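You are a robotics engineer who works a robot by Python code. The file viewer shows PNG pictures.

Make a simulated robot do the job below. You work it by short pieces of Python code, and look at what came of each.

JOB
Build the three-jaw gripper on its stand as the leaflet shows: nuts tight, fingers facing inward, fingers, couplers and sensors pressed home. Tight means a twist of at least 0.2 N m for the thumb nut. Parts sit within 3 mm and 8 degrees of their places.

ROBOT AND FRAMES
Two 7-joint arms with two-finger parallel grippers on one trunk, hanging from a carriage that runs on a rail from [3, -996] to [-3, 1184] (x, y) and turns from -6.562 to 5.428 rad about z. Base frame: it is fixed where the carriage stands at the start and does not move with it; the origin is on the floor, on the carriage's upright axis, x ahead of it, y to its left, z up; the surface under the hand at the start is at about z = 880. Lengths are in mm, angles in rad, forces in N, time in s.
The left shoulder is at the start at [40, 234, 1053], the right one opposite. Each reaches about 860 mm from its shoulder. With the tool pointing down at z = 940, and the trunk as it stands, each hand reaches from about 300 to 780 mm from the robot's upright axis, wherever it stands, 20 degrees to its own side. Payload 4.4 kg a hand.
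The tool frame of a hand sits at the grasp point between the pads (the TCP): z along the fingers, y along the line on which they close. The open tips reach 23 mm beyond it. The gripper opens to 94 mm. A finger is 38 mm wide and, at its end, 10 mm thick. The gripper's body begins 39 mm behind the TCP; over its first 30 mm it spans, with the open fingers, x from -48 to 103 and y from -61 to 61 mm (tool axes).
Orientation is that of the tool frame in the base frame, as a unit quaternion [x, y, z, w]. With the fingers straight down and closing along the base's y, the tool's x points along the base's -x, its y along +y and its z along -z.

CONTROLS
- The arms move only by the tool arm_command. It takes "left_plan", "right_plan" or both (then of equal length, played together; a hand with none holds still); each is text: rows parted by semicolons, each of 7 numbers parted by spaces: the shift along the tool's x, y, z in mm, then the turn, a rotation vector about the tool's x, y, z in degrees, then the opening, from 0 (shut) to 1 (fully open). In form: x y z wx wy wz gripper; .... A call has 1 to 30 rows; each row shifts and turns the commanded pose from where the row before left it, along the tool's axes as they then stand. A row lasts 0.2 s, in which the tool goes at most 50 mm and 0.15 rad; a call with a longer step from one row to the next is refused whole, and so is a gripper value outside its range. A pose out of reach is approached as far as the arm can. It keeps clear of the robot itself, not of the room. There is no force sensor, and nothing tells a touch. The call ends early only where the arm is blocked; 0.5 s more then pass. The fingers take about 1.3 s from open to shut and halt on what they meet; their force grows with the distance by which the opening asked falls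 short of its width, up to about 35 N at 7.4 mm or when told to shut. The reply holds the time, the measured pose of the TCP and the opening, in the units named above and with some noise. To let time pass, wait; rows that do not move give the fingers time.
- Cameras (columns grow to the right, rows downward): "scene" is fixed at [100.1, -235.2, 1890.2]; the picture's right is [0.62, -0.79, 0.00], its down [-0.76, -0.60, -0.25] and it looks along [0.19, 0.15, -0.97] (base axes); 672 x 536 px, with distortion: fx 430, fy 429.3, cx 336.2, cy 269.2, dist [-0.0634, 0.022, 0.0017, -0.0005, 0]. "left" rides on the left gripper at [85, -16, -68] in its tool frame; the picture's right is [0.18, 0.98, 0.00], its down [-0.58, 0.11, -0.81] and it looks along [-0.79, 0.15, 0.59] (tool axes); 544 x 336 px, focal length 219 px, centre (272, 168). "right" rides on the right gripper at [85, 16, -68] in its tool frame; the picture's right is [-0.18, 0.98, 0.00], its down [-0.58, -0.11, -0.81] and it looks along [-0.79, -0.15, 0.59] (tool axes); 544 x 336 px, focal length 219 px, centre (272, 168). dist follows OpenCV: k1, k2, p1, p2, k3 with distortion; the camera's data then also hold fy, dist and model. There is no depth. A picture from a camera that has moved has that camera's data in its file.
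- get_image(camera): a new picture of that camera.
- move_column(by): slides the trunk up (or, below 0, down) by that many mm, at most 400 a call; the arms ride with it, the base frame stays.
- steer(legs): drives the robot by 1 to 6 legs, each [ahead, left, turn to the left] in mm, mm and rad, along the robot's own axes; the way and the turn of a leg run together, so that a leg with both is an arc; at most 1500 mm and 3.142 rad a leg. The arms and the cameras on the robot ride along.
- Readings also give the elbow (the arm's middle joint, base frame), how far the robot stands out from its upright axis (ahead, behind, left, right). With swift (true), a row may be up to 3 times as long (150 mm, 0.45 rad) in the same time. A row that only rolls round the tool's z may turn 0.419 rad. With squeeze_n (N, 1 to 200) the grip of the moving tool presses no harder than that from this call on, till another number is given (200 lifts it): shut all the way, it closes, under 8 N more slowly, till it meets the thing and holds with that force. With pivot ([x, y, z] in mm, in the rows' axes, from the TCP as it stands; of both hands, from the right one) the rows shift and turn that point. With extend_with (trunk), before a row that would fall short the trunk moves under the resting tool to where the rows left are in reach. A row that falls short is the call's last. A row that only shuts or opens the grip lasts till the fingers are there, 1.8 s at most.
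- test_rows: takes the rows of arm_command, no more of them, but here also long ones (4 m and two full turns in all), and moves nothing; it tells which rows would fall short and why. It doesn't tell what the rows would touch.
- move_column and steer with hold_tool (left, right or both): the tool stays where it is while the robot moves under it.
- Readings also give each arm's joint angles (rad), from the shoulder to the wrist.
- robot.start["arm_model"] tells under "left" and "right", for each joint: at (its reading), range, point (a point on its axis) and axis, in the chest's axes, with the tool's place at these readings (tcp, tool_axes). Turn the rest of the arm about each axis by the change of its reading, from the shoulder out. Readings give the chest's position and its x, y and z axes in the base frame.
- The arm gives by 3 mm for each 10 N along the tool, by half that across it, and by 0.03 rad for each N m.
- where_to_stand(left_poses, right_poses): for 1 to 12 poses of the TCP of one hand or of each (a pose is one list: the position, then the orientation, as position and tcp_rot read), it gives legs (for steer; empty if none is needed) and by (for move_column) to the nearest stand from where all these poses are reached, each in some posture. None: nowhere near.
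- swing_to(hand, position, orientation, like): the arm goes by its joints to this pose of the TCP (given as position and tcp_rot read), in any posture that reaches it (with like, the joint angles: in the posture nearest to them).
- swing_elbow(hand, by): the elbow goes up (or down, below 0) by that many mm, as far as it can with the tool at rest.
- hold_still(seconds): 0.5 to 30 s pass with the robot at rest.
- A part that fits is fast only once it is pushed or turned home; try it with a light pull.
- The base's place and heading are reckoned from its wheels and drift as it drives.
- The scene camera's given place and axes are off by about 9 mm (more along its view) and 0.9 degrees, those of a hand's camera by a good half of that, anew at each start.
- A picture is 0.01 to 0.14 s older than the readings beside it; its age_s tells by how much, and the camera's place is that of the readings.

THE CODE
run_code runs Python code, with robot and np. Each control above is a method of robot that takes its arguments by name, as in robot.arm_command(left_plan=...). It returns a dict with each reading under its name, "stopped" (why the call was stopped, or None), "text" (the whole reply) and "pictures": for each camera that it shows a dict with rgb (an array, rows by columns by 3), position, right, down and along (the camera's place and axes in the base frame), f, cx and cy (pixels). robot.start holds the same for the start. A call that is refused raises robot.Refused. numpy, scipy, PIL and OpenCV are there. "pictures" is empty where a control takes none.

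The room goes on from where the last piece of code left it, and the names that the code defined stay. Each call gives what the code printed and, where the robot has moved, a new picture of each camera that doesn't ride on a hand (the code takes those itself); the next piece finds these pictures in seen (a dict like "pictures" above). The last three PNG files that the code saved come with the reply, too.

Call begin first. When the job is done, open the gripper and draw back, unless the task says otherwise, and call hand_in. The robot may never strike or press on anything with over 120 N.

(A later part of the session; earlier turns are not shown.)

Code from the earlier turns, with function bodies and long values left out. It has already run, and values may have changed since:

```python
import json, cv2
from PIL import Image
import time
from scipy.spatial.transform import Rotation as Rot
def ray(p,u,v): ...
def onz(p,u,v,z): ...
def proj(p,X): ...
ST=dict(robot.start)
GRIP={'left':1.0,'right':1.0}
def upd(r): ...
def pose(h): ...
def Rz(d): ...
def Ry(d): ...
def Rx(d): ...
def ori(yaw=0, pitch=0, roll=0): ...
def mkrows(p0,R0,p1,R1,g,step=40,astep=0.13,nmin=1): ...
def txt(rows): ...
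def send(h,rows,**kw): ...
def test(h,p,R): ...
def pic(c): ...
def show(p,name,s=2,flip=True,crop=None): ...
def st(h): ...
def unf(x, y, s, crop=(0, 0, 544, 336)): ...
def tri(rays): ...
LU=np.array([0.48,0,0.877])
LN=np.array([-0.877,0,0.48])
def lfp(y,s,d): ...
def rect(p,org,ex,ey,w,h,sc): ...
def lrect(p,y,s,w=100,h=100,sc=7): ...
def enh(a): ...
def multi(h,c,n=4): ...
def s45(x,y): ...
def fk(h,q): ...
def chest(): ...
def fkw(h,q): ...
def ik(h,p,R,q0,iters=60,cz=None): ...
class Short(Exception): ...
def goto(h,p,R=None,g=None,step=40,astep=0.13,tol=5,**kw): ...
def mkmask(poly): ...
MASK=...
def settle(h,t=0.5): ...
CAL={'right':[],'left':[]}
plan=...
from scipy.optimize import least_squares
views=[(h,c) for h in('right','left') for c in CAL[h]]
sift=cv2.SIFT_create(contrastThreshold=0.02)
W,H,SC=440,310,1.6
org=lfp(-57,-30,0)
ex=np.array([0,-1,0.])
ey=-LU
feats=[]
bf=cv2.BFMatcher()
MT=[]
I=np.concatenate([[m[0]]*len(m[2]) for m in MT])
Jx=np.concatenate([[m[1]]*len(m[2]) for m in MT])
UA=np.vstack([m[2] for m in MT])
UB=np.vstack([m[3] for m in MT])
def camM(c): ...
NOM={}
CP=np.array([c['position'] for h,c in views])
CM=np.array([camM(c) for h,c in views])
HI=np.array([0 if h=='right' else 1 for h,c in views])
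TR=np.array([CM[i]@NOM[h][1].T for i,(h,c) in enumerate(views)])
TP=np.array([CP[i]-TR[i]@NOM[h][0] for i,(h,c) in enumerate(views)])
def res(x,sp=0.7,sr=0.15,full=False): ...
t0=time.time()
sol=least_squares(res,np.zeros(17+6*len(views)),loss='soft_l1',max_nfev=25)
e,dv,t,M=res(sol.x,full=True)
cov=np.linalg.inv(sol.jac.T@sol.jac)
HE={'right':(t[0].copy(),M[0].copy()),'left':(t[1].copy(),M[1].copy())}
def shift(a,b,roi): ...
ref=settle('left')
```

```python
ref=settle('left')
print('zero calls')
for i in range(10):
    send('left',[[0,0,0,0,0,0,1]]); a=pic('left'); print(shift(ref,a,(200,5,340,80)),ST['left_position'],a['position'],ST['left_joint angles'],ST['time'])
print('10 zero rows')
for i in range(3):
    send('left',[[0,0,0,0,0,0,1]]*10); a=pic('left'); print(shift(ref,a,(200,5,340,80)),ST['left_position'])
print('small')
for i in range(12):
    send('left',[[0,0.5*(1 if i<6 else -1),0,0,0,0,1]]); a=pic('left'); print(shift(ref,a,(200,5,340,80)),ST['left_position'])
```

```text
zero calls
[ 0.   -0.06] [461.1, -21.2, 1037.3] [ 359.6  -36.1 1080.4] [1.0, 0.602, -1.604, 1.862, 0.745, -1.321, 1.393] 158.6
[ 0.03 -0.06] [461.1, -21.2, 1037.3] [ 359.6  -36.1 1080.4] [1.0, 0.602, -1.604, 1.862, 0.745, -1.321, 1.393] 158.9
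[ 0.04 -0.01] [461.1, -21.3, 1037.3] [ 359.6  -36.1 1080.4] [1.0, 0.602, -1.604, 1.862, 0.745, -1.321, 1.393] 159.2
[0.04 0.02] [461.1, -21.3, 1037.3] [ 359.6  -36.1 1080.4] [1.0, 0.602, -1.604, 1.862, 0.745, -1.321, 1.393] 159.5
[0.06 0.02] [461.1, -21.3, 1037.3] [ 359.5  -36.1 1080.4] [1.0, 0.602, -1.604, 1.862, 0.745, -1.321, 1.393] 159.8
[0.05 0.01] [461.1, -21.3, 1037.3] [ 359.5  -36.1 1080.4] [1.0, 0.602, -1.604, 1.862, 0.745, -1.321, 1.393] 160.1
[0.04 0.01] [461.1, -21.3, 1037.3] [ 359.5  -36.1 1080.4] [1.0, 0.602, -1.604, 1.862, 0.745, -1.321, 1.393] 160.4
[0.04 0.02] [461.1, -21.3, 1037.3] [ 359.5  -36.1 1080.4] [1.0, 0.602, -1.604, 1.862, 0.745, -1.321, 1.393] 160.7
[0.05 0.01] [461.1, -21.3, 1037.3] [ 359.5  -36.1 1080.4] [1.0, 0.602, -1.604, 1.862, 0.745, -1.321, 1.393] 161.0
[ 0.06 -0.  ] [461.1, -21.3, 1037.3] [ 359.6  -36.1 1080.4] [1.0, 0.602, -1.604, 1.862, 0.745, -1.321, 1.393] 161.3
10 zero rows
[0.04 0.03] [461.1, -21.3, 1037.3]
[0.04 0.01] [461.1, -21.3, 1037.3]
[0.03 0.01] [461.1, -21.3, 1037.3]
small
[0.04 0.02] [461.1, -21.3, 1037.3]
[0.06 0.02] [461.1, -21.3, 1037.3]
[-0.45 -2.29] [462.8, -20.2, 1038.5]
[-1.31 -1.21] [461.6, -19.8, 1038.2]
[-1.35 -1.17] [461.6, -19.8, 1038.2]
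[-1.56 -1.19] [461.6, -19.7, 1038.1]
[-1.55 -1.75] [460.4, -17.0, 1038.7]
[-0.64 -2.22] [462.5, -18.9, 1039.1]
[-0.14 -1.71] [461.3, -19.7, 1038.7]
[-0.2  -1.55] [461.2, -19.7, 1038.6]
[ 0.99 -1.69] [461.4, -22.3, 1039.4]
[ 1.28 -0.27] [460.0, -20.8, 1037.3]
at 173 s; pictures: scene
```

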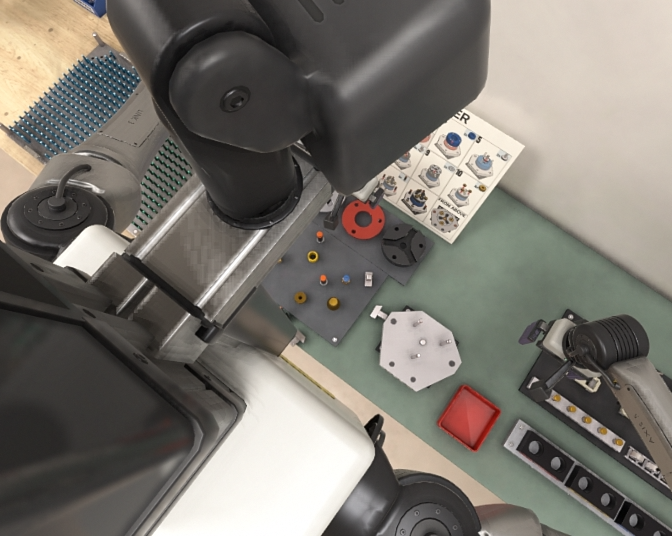

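```python
def meas(h):
    p,R=pose(h); pf,Rf,_=fkw(h,ST[h+'_joint angles'])
    return 0.65*p+0.35*pf, R
CMD={h:meas(h) for h in('left','right')}
def blendR(A,B,k): return A@Rot.from_rotvec(k*Rot.from_matrix(A.T@B).as_rotvec()).as_matrix()
def sync(h): CMD[h]=meas(h)
def applyrows(h,rows):
    p,R=CMD[h]; p=p.copy()
    for r in rows:
        p=p+R@np.array(r[:3]); R=R@Rot.from_rotvec(np.radians(r[3:6])).as_matrix()
    CMD[h]=(p,R)
def play(h,rows,k=0.25,tol=5,atol=3,**kw):
    r=send(h,rows,**kw); applyrows(h,rows); GRIP[h]=rows[-1][6]
    p,R=CMD[h]; pm,Rm=meas(h); e=np.linalg.norm(pm-p); ea=np.degrees(Rot.from_matrix(Rm.T@R).magnitude())
    if e>tol or ea>atol or r['stopped']:
        print(r['text'],'\ncmd',p); 
        if k>0 or r['stopped']: sync(h)
        raise Short('%s off by %.1f mm %.1f deg'%(h,e,ea))
    CMD[h]=(p+k*(pm-p),blendR(R,Rm,k))
    return pm-p
def mv(h,p=None,R=None,g=None,step=40,astep=0.13,k=0.25,tol=6,atol=3,d=None,**kw):
    p0,R0=CMD[h]
    if R is None: R=R0
    if p is None: p=p0
    if d is not None: p=np.array(p,float)+np.array(d,float)
    if g is None: g=GRIP[h]
    return play(h,mkrows(p0,R0,np.array(p,float),R,g,step,astep),k,tol,atol,**kw)
def look(h,n=1,wait=True,kc=0.25):
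    if wait: upd(robot.hold_still(seconds=0.5))
    ps=[robot.get_image(camera=h)['pictures'][h] for i in range(n)]; c=ps[-1]
    Rc=camM(c)@NOM[h][1].T; pc=np.array(c['position'])-Rc@NOM[h][0]
    pm,Rm=meas(h); R=blendR(Rc,Rm,0.4); p=0.42*pc+0.58*pm
    if np.linalg.norm(CMD[h][0]-p)<2.5: p=p+kc*(CMD[h][0]-p)
    return mkcam(h,p,R,np.mean([q['rgb'] for q in ps],0).round().astype(np.uint8))
def mkcam(h,p,R,rgb):
    t,M=HE[h]; C=R@M
    return dict(h=h,rgb=rgb,tcp=p,R=R,position=p+R@t,right=C[:,0],down=C[:,1],along=C[:,2],f=219.25,cx=271.5,cy=167.5,gap=ST[h+'_finger_gap'])
def onplane(c,u,v,p0,n):
    o,d=ray(c,u,v); return o+d*((np.array(p0)-o)@n)/(d@n)
c=mkcam('right',np.zeros(3),np.eye(3),None)
for xy in [(870,440),(950,547),(1050,320),(905,290)]: print('R- ',onplane(c,*unf(*xy,2.5),[0,-47,0],np.array([0,1,0])))
for xy in [(486,492),(466,626),(440,330),(378,380)]: print('R+ ',onplane(c,*unf(*xy,2.5),[0,47,0],np.array([0,1,0])))
c=mkcam('left',np.zeros(3),np.eye(3),None)
for xy in [(520,450),(452,557),(490,322),(358,350)]: print('L+ ',onplane(c,*unf(*xy,2.5),[0,47,0],np.array([0,1,0])))
for xy in [(894,500),(918,630),(937,358),(1015,390)]: print('L- ',onplane(c,*unf(*xy,2.5),[0,-47,0],np.array([0,1,0])))
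# low side views of the discs with the left hand, and of the other hand's fingers
mv('left',[400,0,1040],ori(0,15)); mv('left',[385,10,975],ori(0,25)); B1=look('left'); show(B1,'a.png',2.5)
mv('left',[385,140,985],ori(0,25)); B2=look('left'); show(B2,'b.png',2.5)
mv('left',[250,150,1000],ori(0,0)); B3=look('left'); show(B3,'c.png',2.5)
```

```text
R-  [-18.07 -47.    20.73]
R-  [ 17.88 -47.    20.58]
R-  [ 18.31 -47.   -30.3 ]
R-  [-19.26 -47.   -19.39]
R+  [-12.77  47.    17.59]
R+  [20.86 47.   17.63]
R+  [-13.7   47.   -21.59]
R+  [ 17.98  47.   -30.53]
L+  [-16.43  47.    18.28]
L+  [18.74 47.   19.11]
L+  [-16.11  47.   -18.44]
L+  [ 21.71  47.   -31.9 ]
L-  [-16.   -47.    19.87]
L-  [ 18.67 -47.    20.05]
L-  [-16.65 -47.   -18.17]
L-  [ 17.18 -47.   -32.27]
at 178 s; pictures: scene, a.png, b.png, c.png
```

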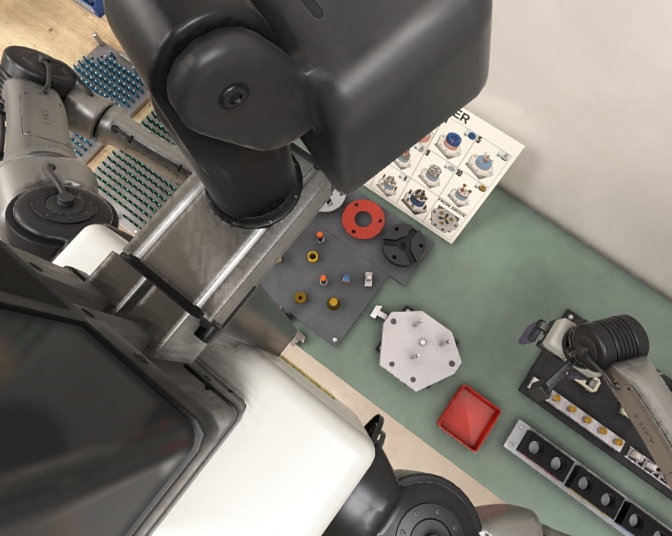

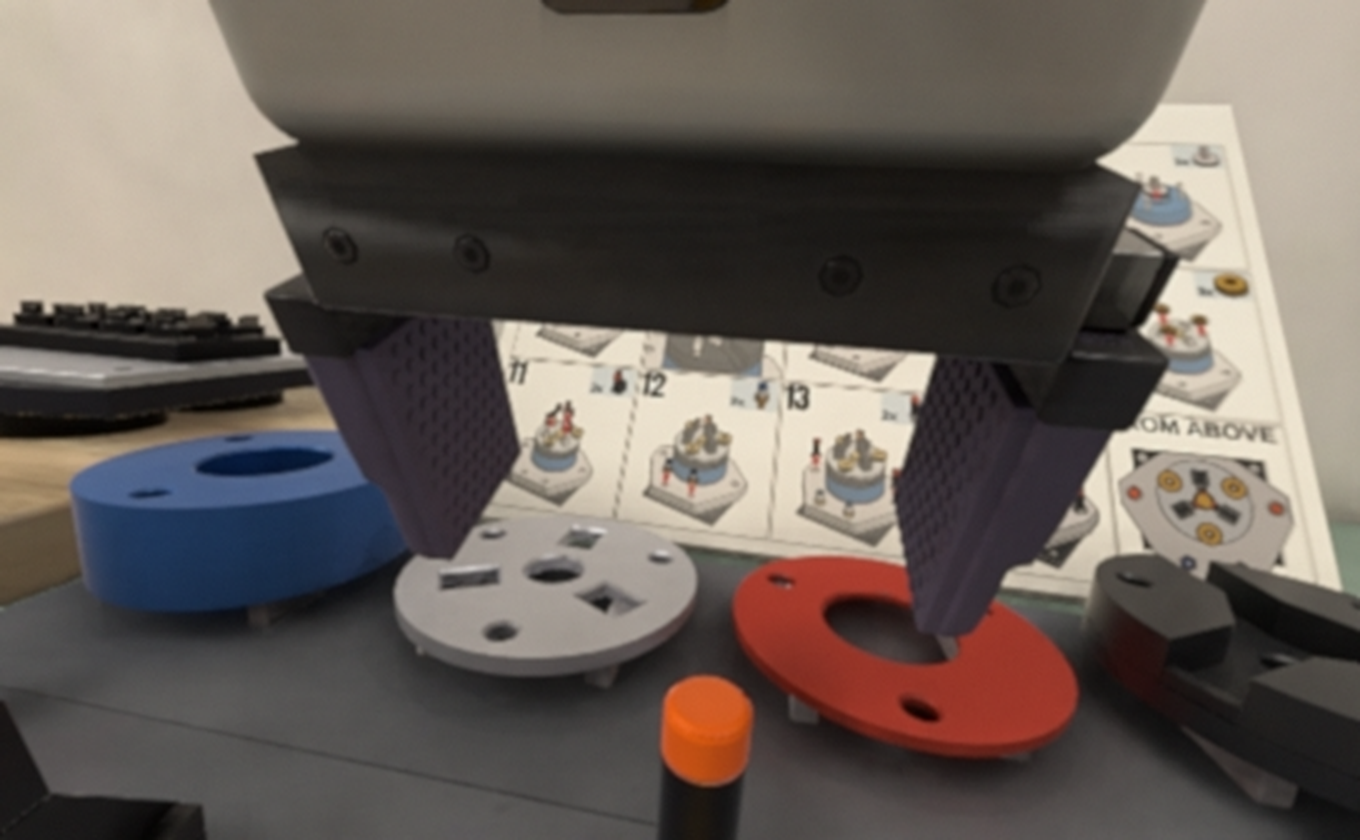

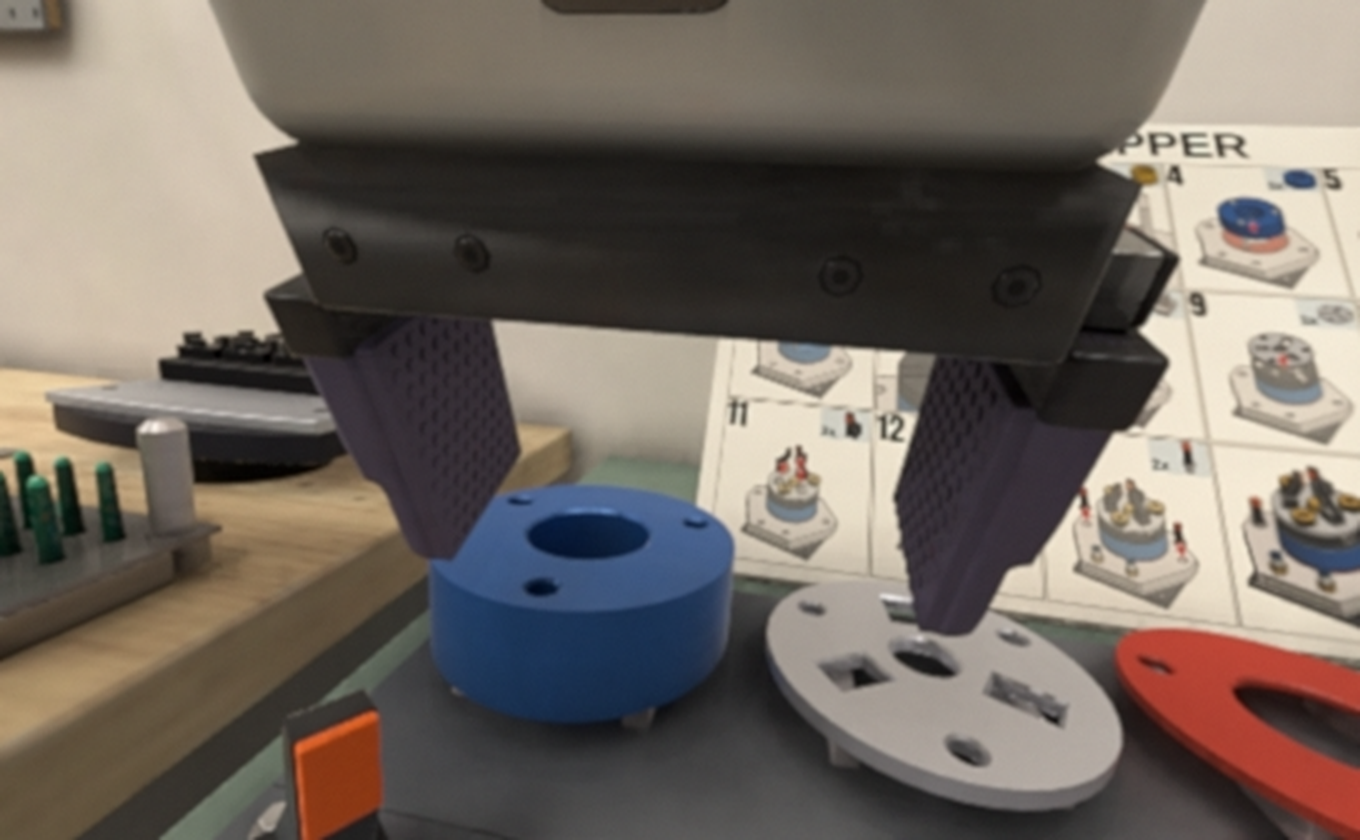

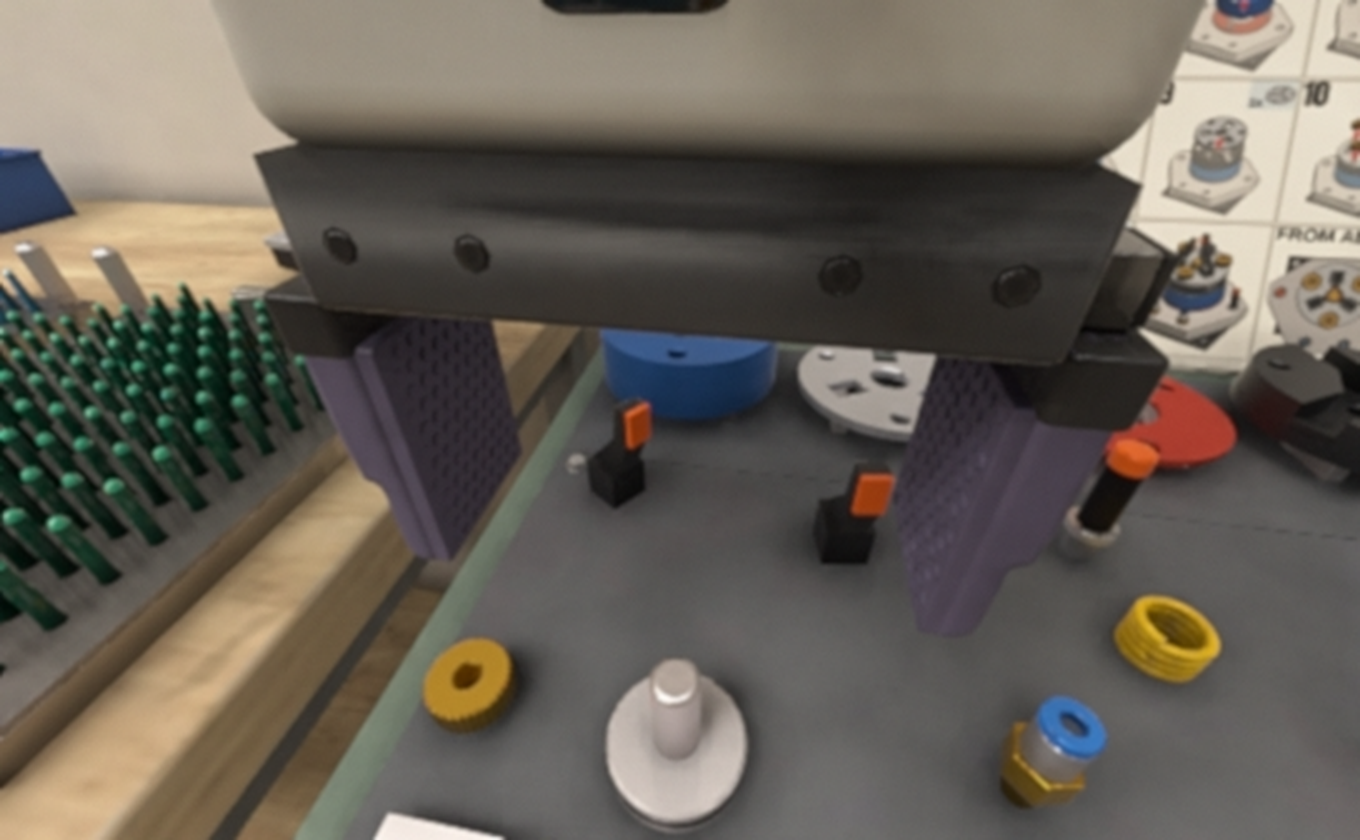

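```python
from scipy.ndimage import map_coordinates
def circ(c,r,a0=0,a1=360,n=None):
    n=n or max(12,int(abs(a1-a0)/360*min(90,r*5))); a=np.radians(np.linspace(a0,a1,n))
    return np.array(c,float)+np.c_[r*np.cos(a),r*np.sin(a),0*a]
def seg(a,b,n=12): return np.linspace(np.array(a,float),np.array(b,float),n)
def az(cam,c):
    d=cam['position']-np.array(c); return np.degrees(np.arctan2(d[1],d[0]))
def fitedges(cams,model,x0,rng=(4,2.5,1.5,1.2),prior=None,usemask=True,thr=4,verbose=True):
    # model(x,cam)-> list of 3D polylines
    x=np.array(x0,float); ims=[cv2.GaussianBlur(c['rgb'].astype(np.float32),(0,0),0.6) for c in cams]
    ims=[np.sqrt(np.maximum(i,0)*255)*0.7+i*0.3 for i in ims]
    for rg in rng:
        obs=[]
        for c,im in zip(cams,ims):
            L=model(x,c)
            if not L: obs.append(None); continue
            uv=np.vstack([proj(c,l) for l in L]); tg=np.vstack([np.gradient(proj(c,l),axis=0) for l in L]); tg/=np.linalg.norm(tg,axis=1)[:,None]+1e-9
            nr=np.c_[-tg[:,1],tg[:,0]]; s=np.arange(-rg-0.5,rg+0.51,0.125)
            P=uv[:,None]+s[None,:,None]*nr[:,None]
            pr=np.stack([map_coordinates(im[...,k],[P[...,1],P[...,0]],order=3,mode='nearest',prefilter=True) for k in range(3)],-1)
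            g=np.linalg.norm(pr[:,8:]-pr[:,:-8],axis=-1); ss=s[4:-4]; gw=g*np.exp(-0.5*(ss/(rg*1.2))**2)
            i=gw.argmax(1); 
            ii=np.array([max(0,k-3)+g[j,max(0,k-3):k+4].argmax() for j,k in enumerate(i)])
            gm=g[np.arange(len(i)),ii]
            ok=(ii>0)&(ii<len(ss)-1)&(gm>thr)&(uv[:,0]>2)&(uv[:,0]<c['rgb'].shape[1]-3)&(uv[:,1]>2)&(uv[:,1]<c['rgb'].shape[0]-3)
            mk=c.get('mask',MASK.get(c.get('h')) if usemask else None)
            if mk is not None: ok&=mk[np.clip(uv[:,1].round().astype(int),0,335),np.clip(uv[:,0].round().astype(int),0,543)]>0
            obs.append((uv+ss[ii][:,None]*nr,nr,ok,np.minimum(gm/20,1)**0.5))
        def f(x):
            out=[]
            for c,o in zip(cams,obs):
                if o is None: continue
                uv=np.vstack([proj(c,l) for l in model(x,c)]); out.append((((uv-o[0])*o[1]).sum(1)*o[3])[o[2]])
            if prior is not None: out.append((x-np.array(x0))/np.array(prior))
            return np.concatenate(out)
        s=least_squares(f,x,loss='cauchy',f_scale=max(0.35,rg/5)); x=s.x
    if verbose: print('fit',x,'n',len(s.fun),'mad %.2f'%np.median(np.abs(s.fun)))
    return x
def over(c,L,ctr=None,half=60,s=6,pts=None,flip=True,gam=0.7,col=(0,255,0)):
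    if ctr is None: ctr=proj(c,np.vstack(L)).mean(0)
    elif len(ctr)==3: ctr=proj(c,ctr)[0]
    hw,hh=(half,half) if np.isscalar(half) else half
    sg=-1 if flip else 1
    A=np.array([[sg*s,0,hw*s-sg*s*ctr[0]],[0,sg*s,hh*s-sg*s*ctr[1]]])
    im=cv2.warpAffine(((c['rgb']/255.)**gam*255).astype(np.uint8),A,(int(2*hw*s),int(2*hh*s)),flags=cv2.INTER_CUBIC)
    for l in L or []:
        q=proj(c,l)@A[:,:2].T+A[:,2]
        if np.abs(q).max()<2e4: cv2.polylines(im,[(q*16).round().astype(np.int32)],False,col,1,cv2.LINE_AA,4)
    c['A']=A
    return im
def unA(c,x,y): return tuple(np.linalg.solve(c['A'][:,:2],np.array([x,y],float)-c['A'][:,2]))
def sv(ims,name='a.png',cols=None):
    cols=cols or len(ims); ims=list(ims)
    while len(ims)%cols: ims.append(np.zeros_like(ims[0]))
    Image.fromarray(np.vstack([np.hstack(ims[i:i+cols]) for i in range(0,len(ims),cols)])).save(name)
DV=[]
for p,yw,pt in [([420,150,1020],0,0),([440,90,990],-20,-10),([440,40,1000],25,-15),([440,-50,1000],0,-15),([420,-110,1020],-20,-5)]:
    mv('left',p,ori(yw,pt)); DV.append(look('left'))
sv([c['rgb'][::-1,::-1] for c in DV],'a.png',3)
def discm(x,c): return [circ(x[:3],x[3])]
for nm,x0 in dict(blue=[438,188,928,52],grey=[439,66,903,52],red=[441,-52,900,52]).items():
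    x=fitedges(DV,discm,x0,rng=(12,8,5,3,2)); 
    if nm=='grey': sv([over(c,discm(x,c),half=(130,90),s=2) for c in DV],'b.png',3)
```

```text
fit [435.45 178.5  940.26  48.24] n 71 mad 0.53
fit [455.49  65.05 906.64  52.34] n 365 mad 0.27
fit [455.86 -52.94 904.77  52.38] n 308 mad 0.22
at 188 s; pictures: scene, a.png, b.png
```

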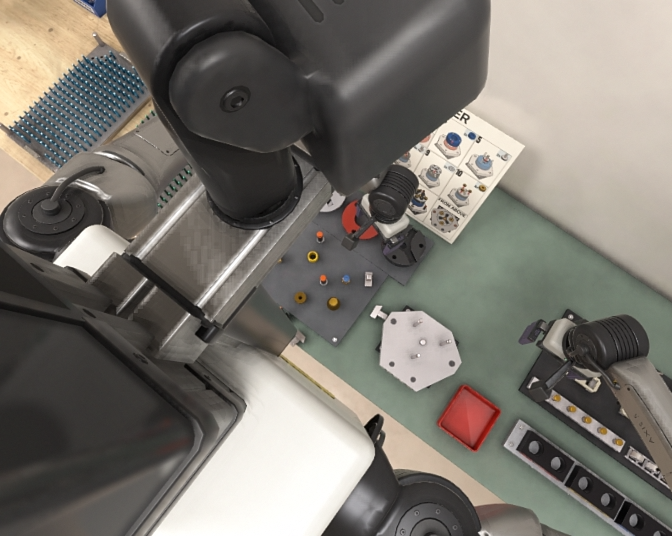

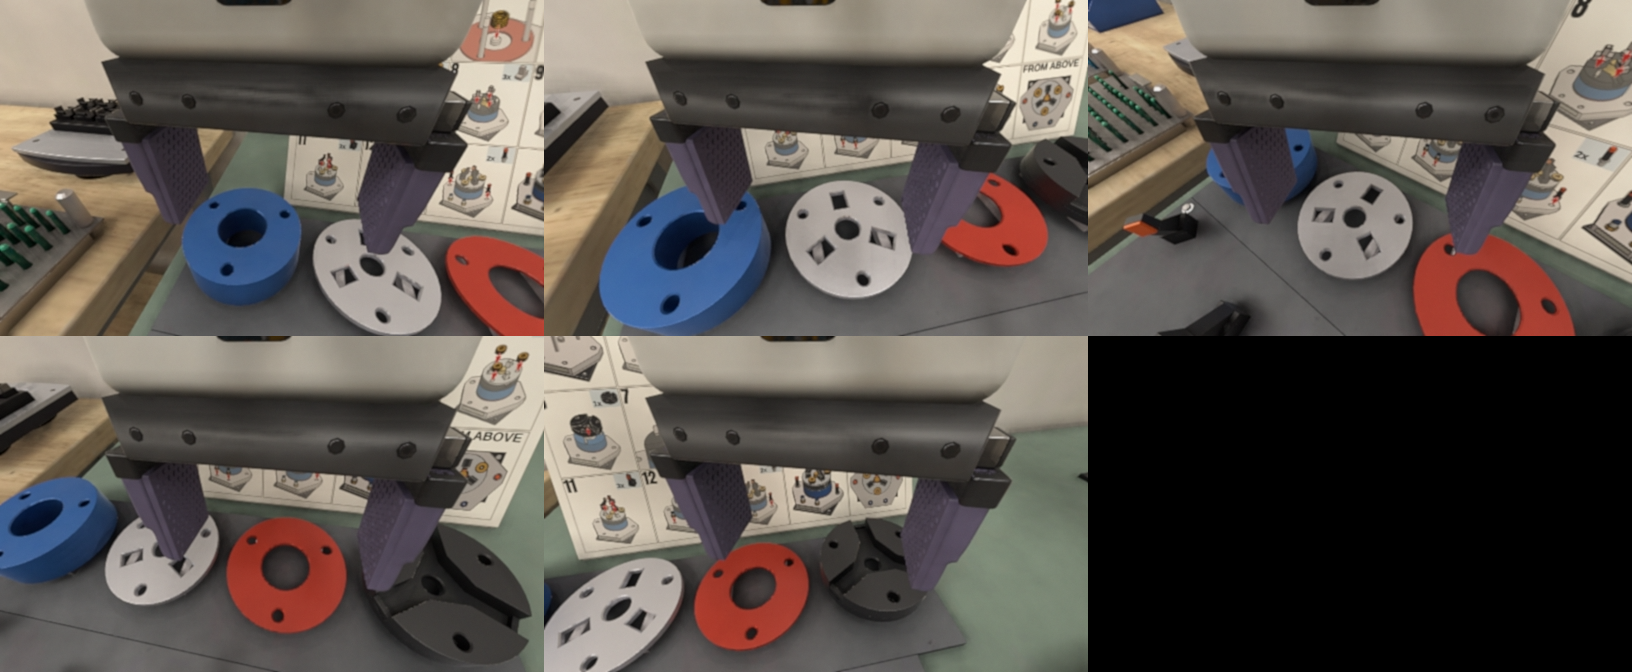

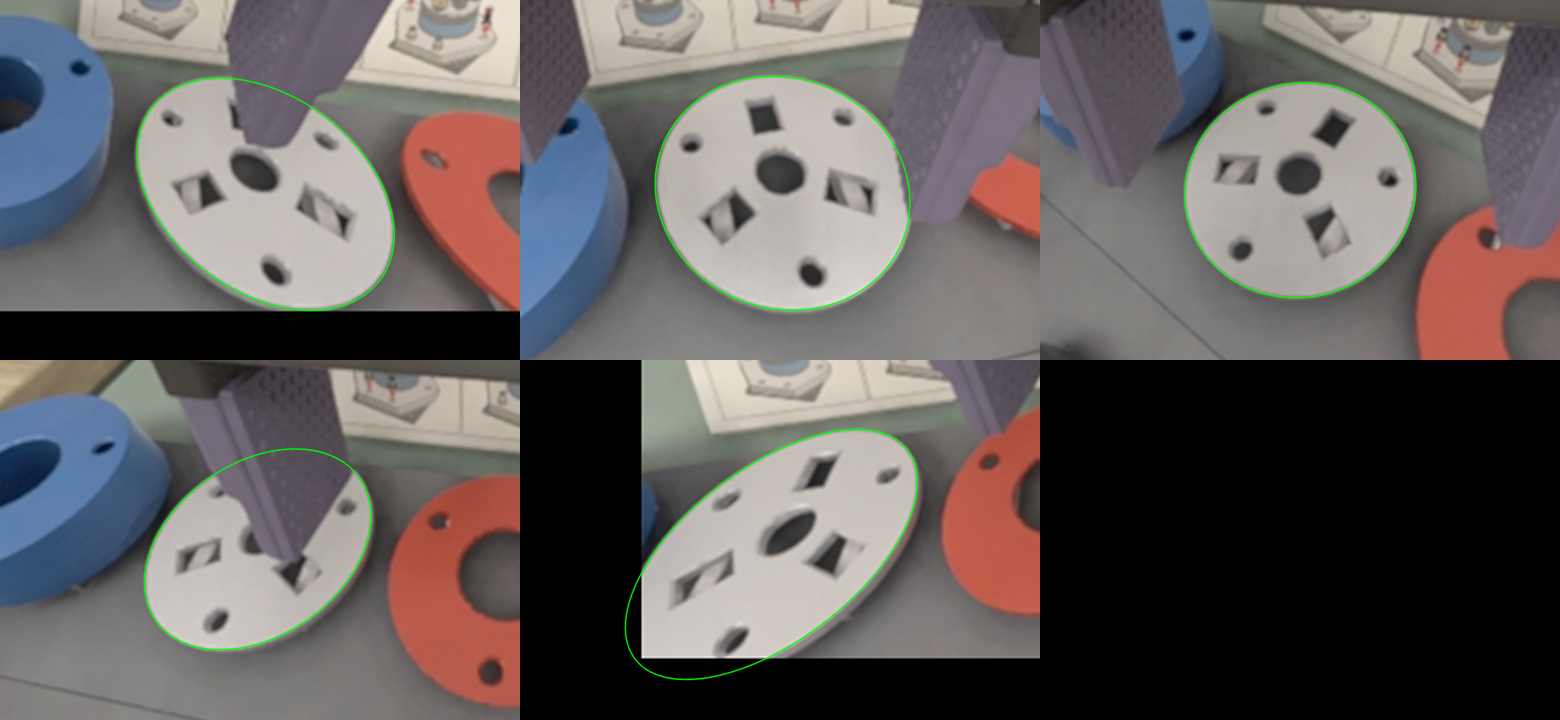

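```python
def holes(c,Rb,a):
    return [np.array(c[:3],float)+Rb*np.array([np.cos(np.radians(a+k*120)),np.sin(np.radians(a+k*120)),0]) for k in range(3)]
def discm(x,c): return [circ(x[:3],52.2),circ(x[:3],x[3])]+[circ(hh,x[6]) for hh in holes(x,x[4],x[5])]
DX={}
for nm,x0 in dict(blue=[455,183,936,22,40,180,4.7],grey=[455.5,65,907,10,40,180,4.7],red=[456,-53,905,21,40,180,4.7]).items():
    DX[nm]=fitedges(DV[:4] if nm=='blue' else DV,discm,x0,rng=(5,3,2,1.5))
mv('left',[400,60,1060],ori(0,0)); mv('left',[330,120,1080],ori(0,0))
sync('right'); SV=[]
for p,yw,pt in [([295,-400,1060],30,-5),([295,-340,1050],0,-10),([300,-300,1055],-45,-10),([310,-310,1055],-90,-10),([250,-340,1040],0,0),([400,-190,1020],10,-5),([440,-170,990],0,-15),([450,-190,990],50,-15)]:
    mv('right',p,ori(yw,pt)); SV.append(look('right',2))
sv([over(DV[i],discm(DX[n],DV[i]),half=(100,80),s=2.5) for n,i in [('blue',0),('blue',1),('grey',1),('grey',2),('red',3),('red',4)]],'a.png',3)
sv([c['rgb'][::-1,::-1] for c in SV],'b.png',3)
```

```text
Traceback (most recent call last):
  File "code26", line 7, in <module>
    DX[nm]=fitedges(DV[:4] if nm=='blue' else DV,discm,x0,rng=(5,3,2,1.5))
           ~~~~~~~~^^^^^^^^^^^^^^^^^^^^^^^^^^^^^^^^^^^^^^^^^^^^^^^^^^^^^^^
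  File "code25", line 37, in fitedges
    s=least_squares(f,x,loss='cauchy',f_scale=max(0.35,rg/5)); x=s.x
  File "code25", line 34, in f
    uv=np.vstack([proj(c,l) for l in model(x,c)]); out.append((((uv-o[0])*o[1]).sum(1)*o[3])[o[2]])
                                                                 ~~^~~~~
ValueError: operands could not be broadcast together with shapes (216,2) (249,2)
at 188 s; pictures: none, as the robot has not moved
```

```python
def circ(c,r,a0=0,a1=360,n=32):
    a=np.radians(np.linspace(a0,a1,n))
    return np.array(c,float)+np.c_[r*np.cos(a),r*np.sin(a),0*a]
def discm(x,c): return [circ(x[:3],52.2,n=90),circ(x[:3],x[3],n=50)]+[circ(hh,x[6],n=20) for hh in holes(x,x[4],x[5])]
DX={}
for nm,x0 in dict(blue=[455,183,936,22,40,180,4.7],grey=[455.5,65,907,10,40,180,4.7],red=[456,-53,905,21,40,180,4.7]).items():
    DX[nm]=fitedges(DV[:4] if nm=='blue' else DV,discm,x0,rng=(5,3,2,1.5))
mv('left',[400,60,1060],ori(0,0)); mv('left',[330,120,1080],ori(0,0))
sync('right'); SV=[]
for p,yw,pt in [([295,-400,1060],30,-5),([295,-340,1050],0,-10),([300,-300,1055],-45,-10),([310,-310,1055],-90,-10),([250,-340,1040],0,0),([400,-190,1020],10,-5),([440,-170,990],0,-15),([450,-190,990],50,-15)]:
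    mv('right',p,ori(yw,pt)); SV.append(look('right',2))
sv([over(DV[i],discm(DX[n],DV[i]),half=(100,80),s=2.5) for n,i in [('blue',0),('blue',1),('grey',1),('grey',2),('red',3),('red',4)]],'a.png',3)
sv([c['rgb'][::-1,::-1] for c in SV],'b.png',3)
```

```text
fit [454.93 182.71 934.19  20.92  40.75 180.34   3.84] n 552 mad 0.37
fit [455.27  64.94 906.61  10.2   40.97 180.37   4.36] n 842 mad 0.34
fit [455.52 -52.81 904.65  21.27  41.11 180.4    4.37] n 701 mad 0.37
at 208 s; pictures: scene, a.png, b.png
```

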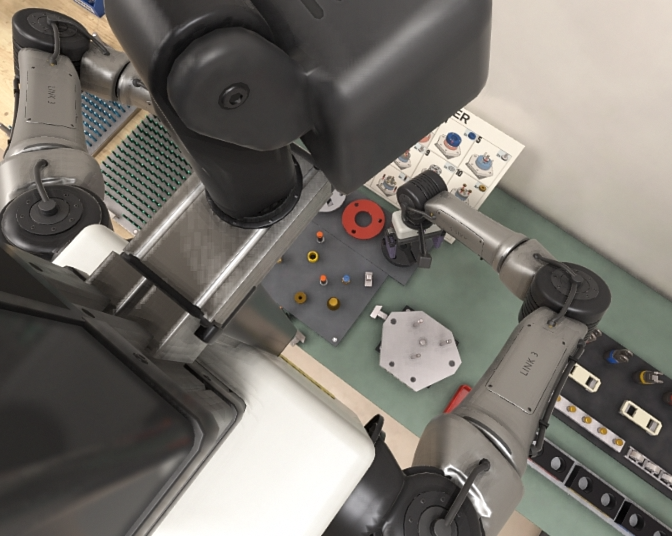

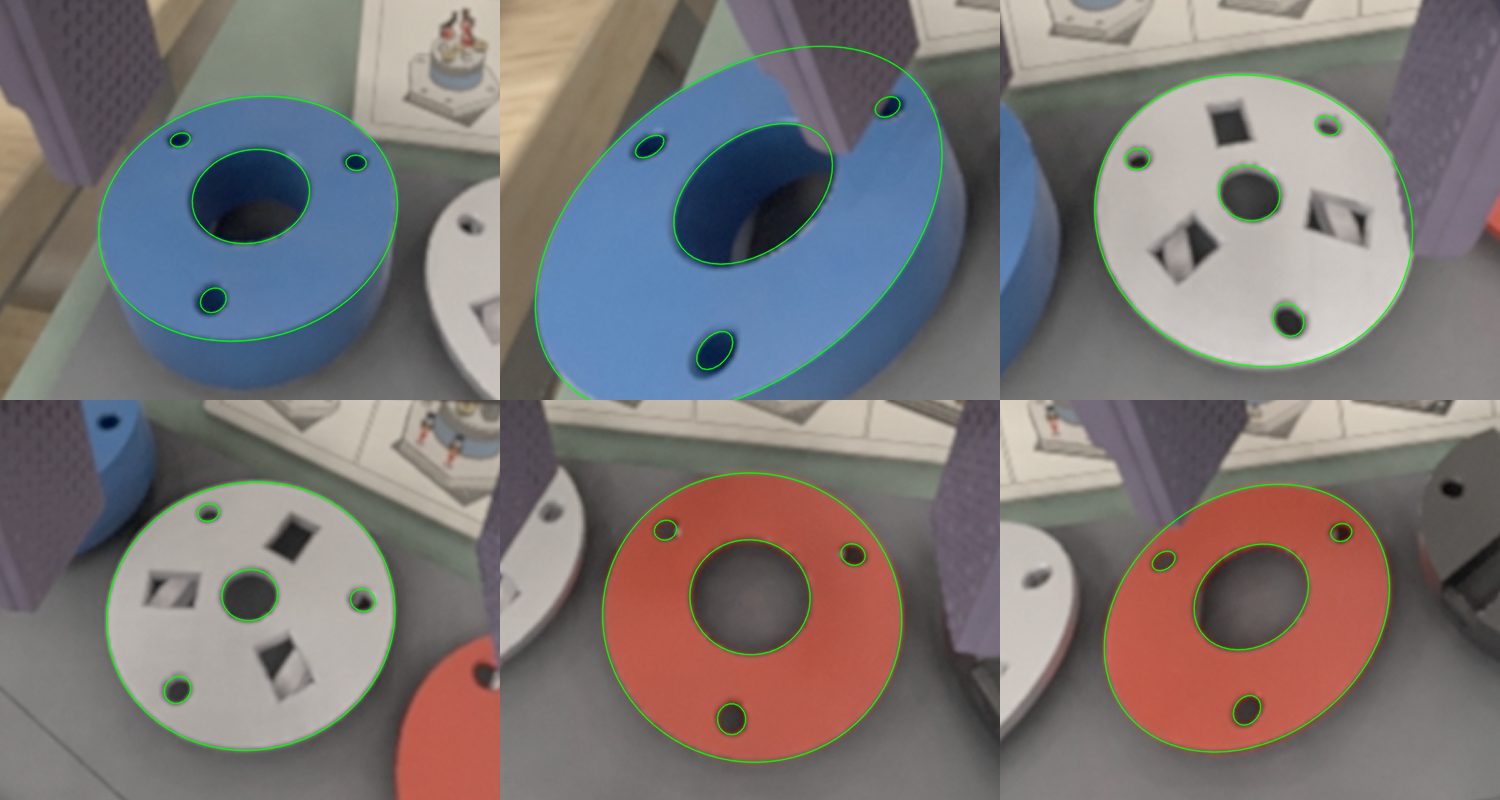

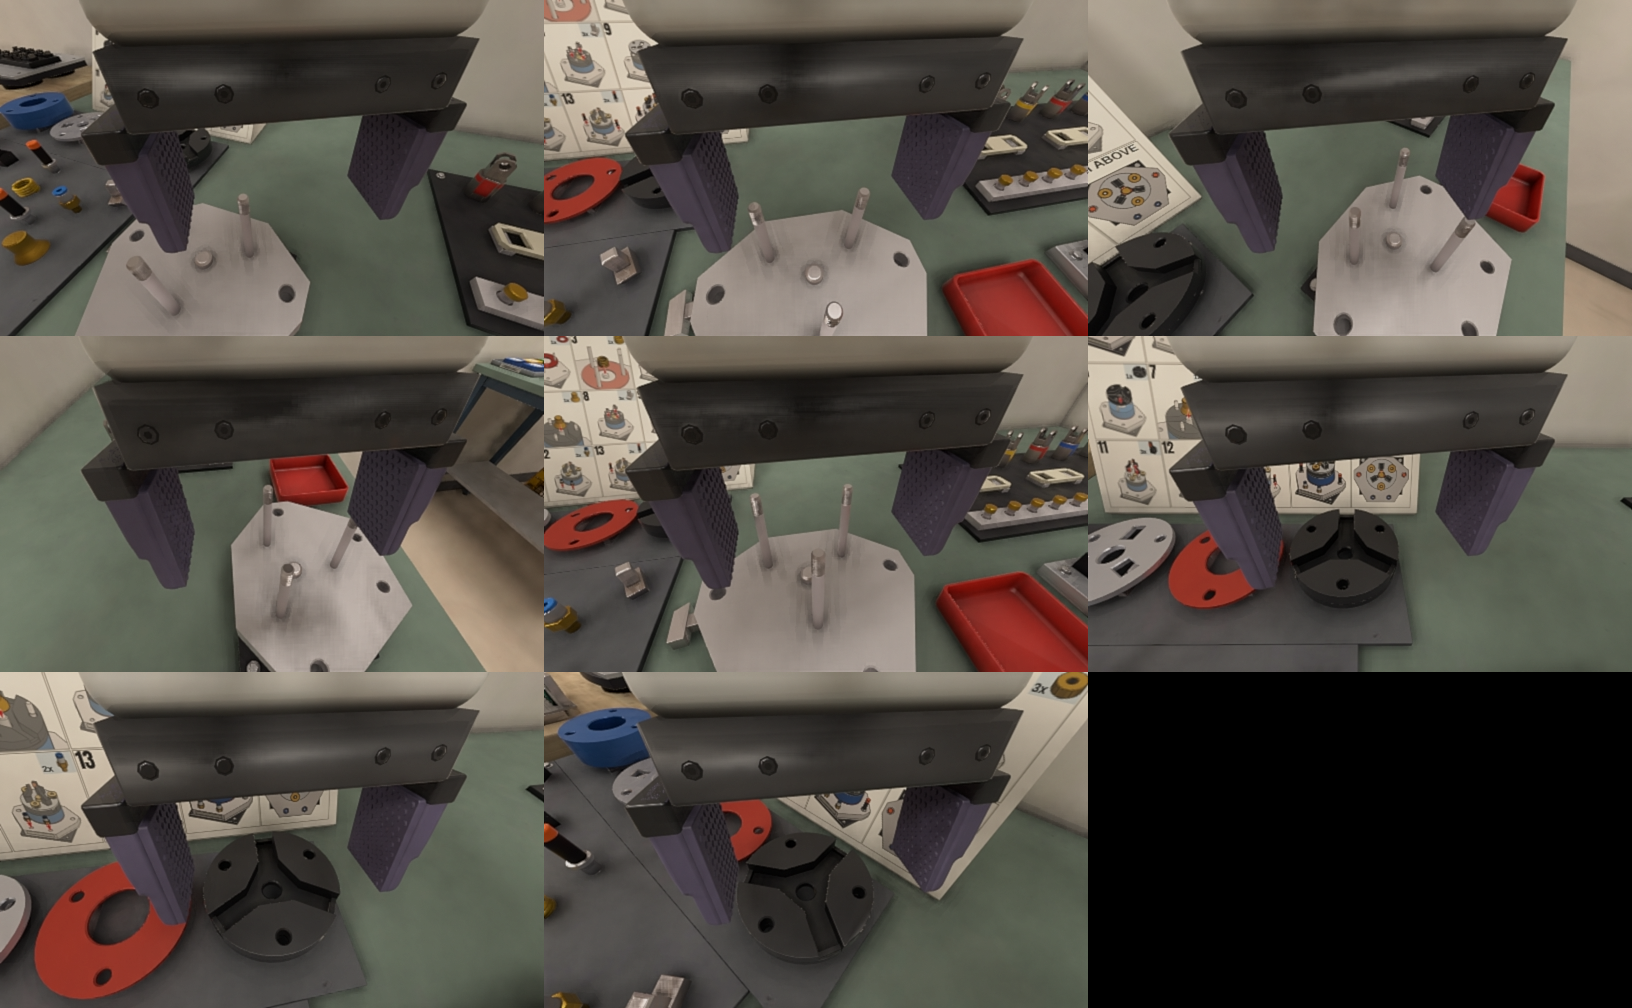

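```python
def ab(c,pts): # manual picks in the 3-col mosaic, cell-relative
    return [unf(x%544,y%336,1) for x,y in pts]
def T(cams,pts): return tri([ray(c,*u) for c,u in zip(cams,ab(None,pts))])
print(T([SV[0],SV[1],SV[2],SV[3],SV[4]],[(286,293),(901,259),(1425,189),(278,512),(889,565)]))
print(T([SV[0],SV[1],SV[2],SV[4]],[(243,198),(863,192),(1404,151),(848,488)]))
print(T([SV[0],SV[1],SV[2]],[(204,258),(813,273),(1392,240)]))
def loc(x,a,b,dz=0):
    t=np.radians(x[3]); return np.array([x[0]+a*np.cos(t)-b*np.sin(t),x[1]+a*np.sin(t)+b*np.cos(t),x[2]+dz])
def standm(x,c):
    L=[circ(loc(x,0,s*x[4]),x[5],n=24) for s in(1,-1)]+[circ(loc(x,-x[6],s*x[7]),x[8],n=24) for s in(1,-1)]
    o=[(x[9],x[10]),(x[11],x[12]),(-x[11],x[12]),(-x[13],x[14])]; o=o+[(a,-b) for a,b in o[::-1]]
    for i in range(8): 
        a=loc(x,*o[i]);b=loc(x,*o[(i+1)%8]); L.append(seg(a+(b-a)*0.08,b+(a-b)*0.08,14))
    return L
x0=[297,-338,920,0,77,6.2,78,28,5.7,57.5,38.5,14.6,93,94.8,48]
SX=fitedges(SV[:5],standm,x0,rng=(8,5,3,2,1.5),prior=[20,20,20,5]+[2]*11)
sv([over(c,standm(SX,c),ctr=SX[:3],half=(130,110),s=2) for c in SV[:5]],'a.png',3)
sv([over(c,None,ctr=[457,-171,922],half=(80,80),s=4.5,gam=0.45) for c in SV[6:8]],'b.png')
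```

```text
(array([ 287.17, -411.97,  938.06]), [0.8156446710267083, 0.6031999126632641, 1.8773952261680331, 1.0931380700236386, 1.4301560609226724])
(array([ 308.15, -369.9 , 1015.41]), [0.5747696724021432, 0.41759653120326923, 1.2959405688995214, 0.7875228915199302])
(array([ 288.  , -333.76,  941.24]), [0.3600899660154501, 0.8415182580428978, 1.1956132977417604])
fit [ 290.87 -337.55  937.35   -3.43   74.81    6.25   68.79   21.8    10.44   53.75   38.32   15.4    91.25   84.89   57.17] n 422 mad 0.42
at 208 s; pictures: a.png, b.png
```

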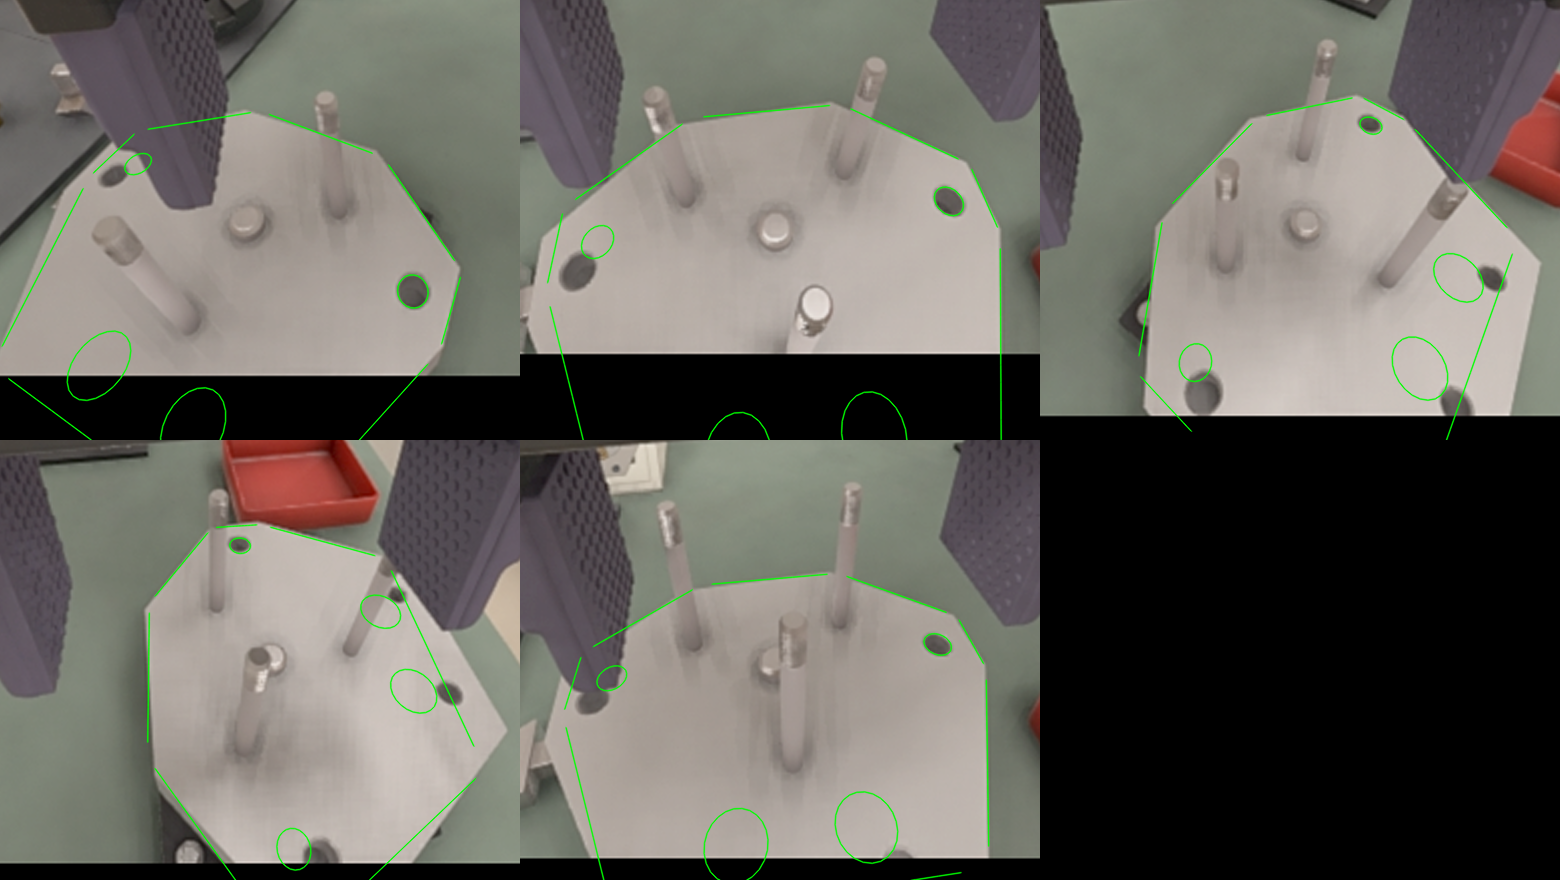

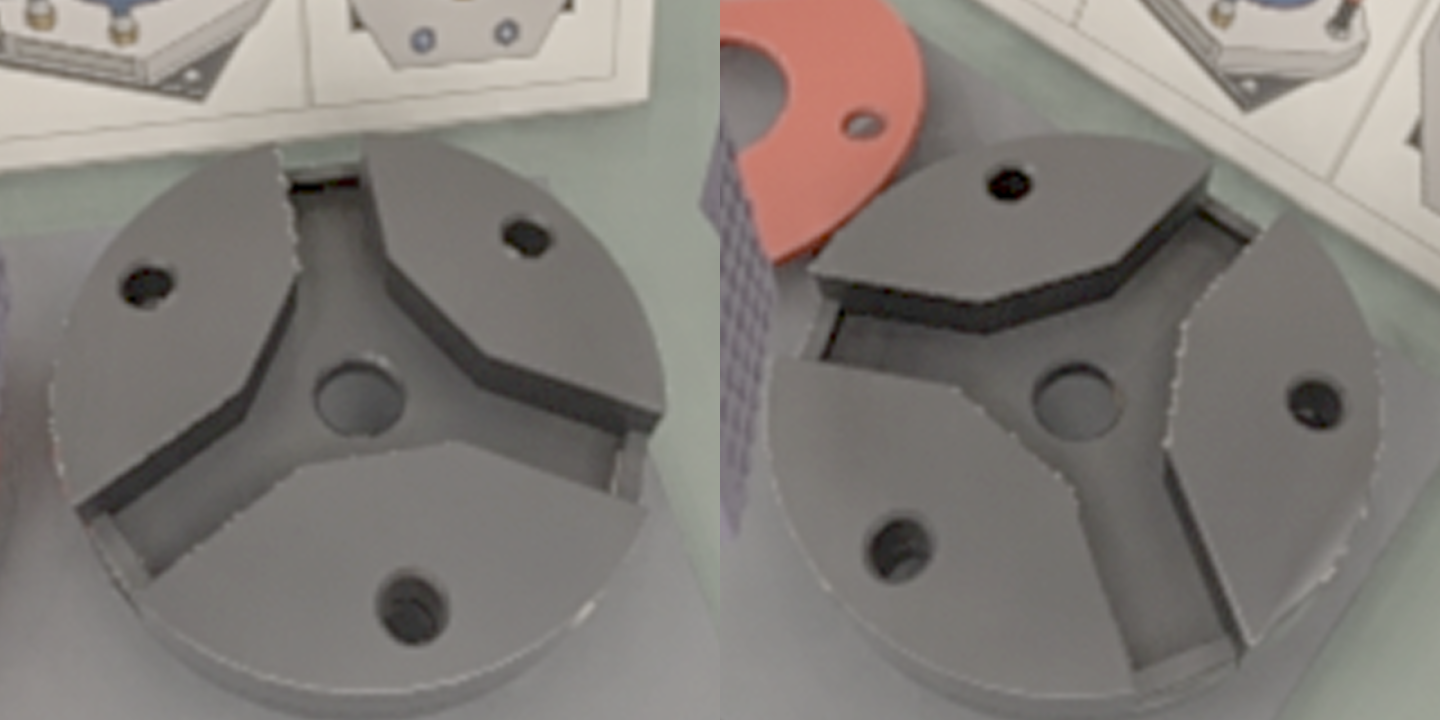

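```python
x0=[288,-334,937,0,77.5,6.2,78,28,5.7,57.5,38.5,14.6,93,94.8,48]
SX=fitedges(SV[:5],standm,x0,rng=(4,3,2,1.5),prior=[20,20,20,5]+[2]*11)
def cyl(c,ctr,r,z0,z1,n=10):
    # silhouette lines of an upright cylinder
    d=c['position'][:2]-np.array(ctr[:2]); D=np.linalg.norm(d); a=np.arctan2(d[1],d[0]); b=np.arccos(min(r/D,0.999))
    return [seg([ctr[0]+r*np.cos(a+s*b),ctr[1]+r*np.sin(a+s*b),z0],[ctr[0]+r*np.cos(a+s*b),ctr[1]+r*np.sin(a+s*b),z1],n) for s in(1,-1)]
def studm(x,c):
    L=[]
    for hh in holes(x,x[4],x[3]):
        L+=cyl(c,hh,x[5],x[2]-45,x[2]-3,16); a=az(c,hh); L.append(circ(hh,x[5]-0.5,a+110,a+250,10))
    return L
UX=fitedges(SV[:5],studm,[288,-334,1015,180,41,3.3],rng=(3,2,1.5))
sv([over(c,standm(SX,c)+studm(UX,c),ctr=SX[:3]+[0,0,20],half=(110,100),s=2.4) for c in SV[:5]],'a.png',3)
def blackm(x,c):
    L=[circ(hh,x[4],n=20) for hh in holes(x,41,180+x[3])]
    for k in range(3):
        y=list(x[:3])+[x[3]+120*k]
        L.append(circ(x[:3],52.2,y[3]+14,y[3]+106,24))
        for s in(1,-1): L.append(seg(loc(y,x[6]+2,s*x[5]),loc(y,49,s*x[5]),10))
        y2=list(x[:3])+[x[3]+120*k+120]; a=loc(y,x[6],x[5]);b=loc(y2,x[6],-x[5]); L.append(seg(a+.1*(b-a),b+.1*(a-b),10))
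    L.append(circ([x[0],x[1],x[2]-x[7]],x[8]))
    return L
KX=fitedges(SV[5:8],blackm,[456,-170,922,0,4.5,8.7,21,12,8.3],rng=(5,3,2,1.5),thr=2)
sv([over(c,blackm(KX,c),ctr=KX[:3],half=(80,80),s=3.3,gam=0.45) for c in SV[5:8]],'b.png')
```

```text
fit [ 285.92 -334.63  937.57    0.38   77.67    6.27   77.87   27.98    5.39   58.58   40.28   15.26   93.87   94.46   47.82] n 651 mad 0.32
fit [ 287.07 -334.6  1016.73  180.21   40.79    3.77] n 474 mad 0.29
fit [ 456.29 -171.18  922.83    0.24    4.44    8.26   19.51   15.32    8.01] n 744 mad 0.26
at 208 s; pictures: a.png, b.png
```

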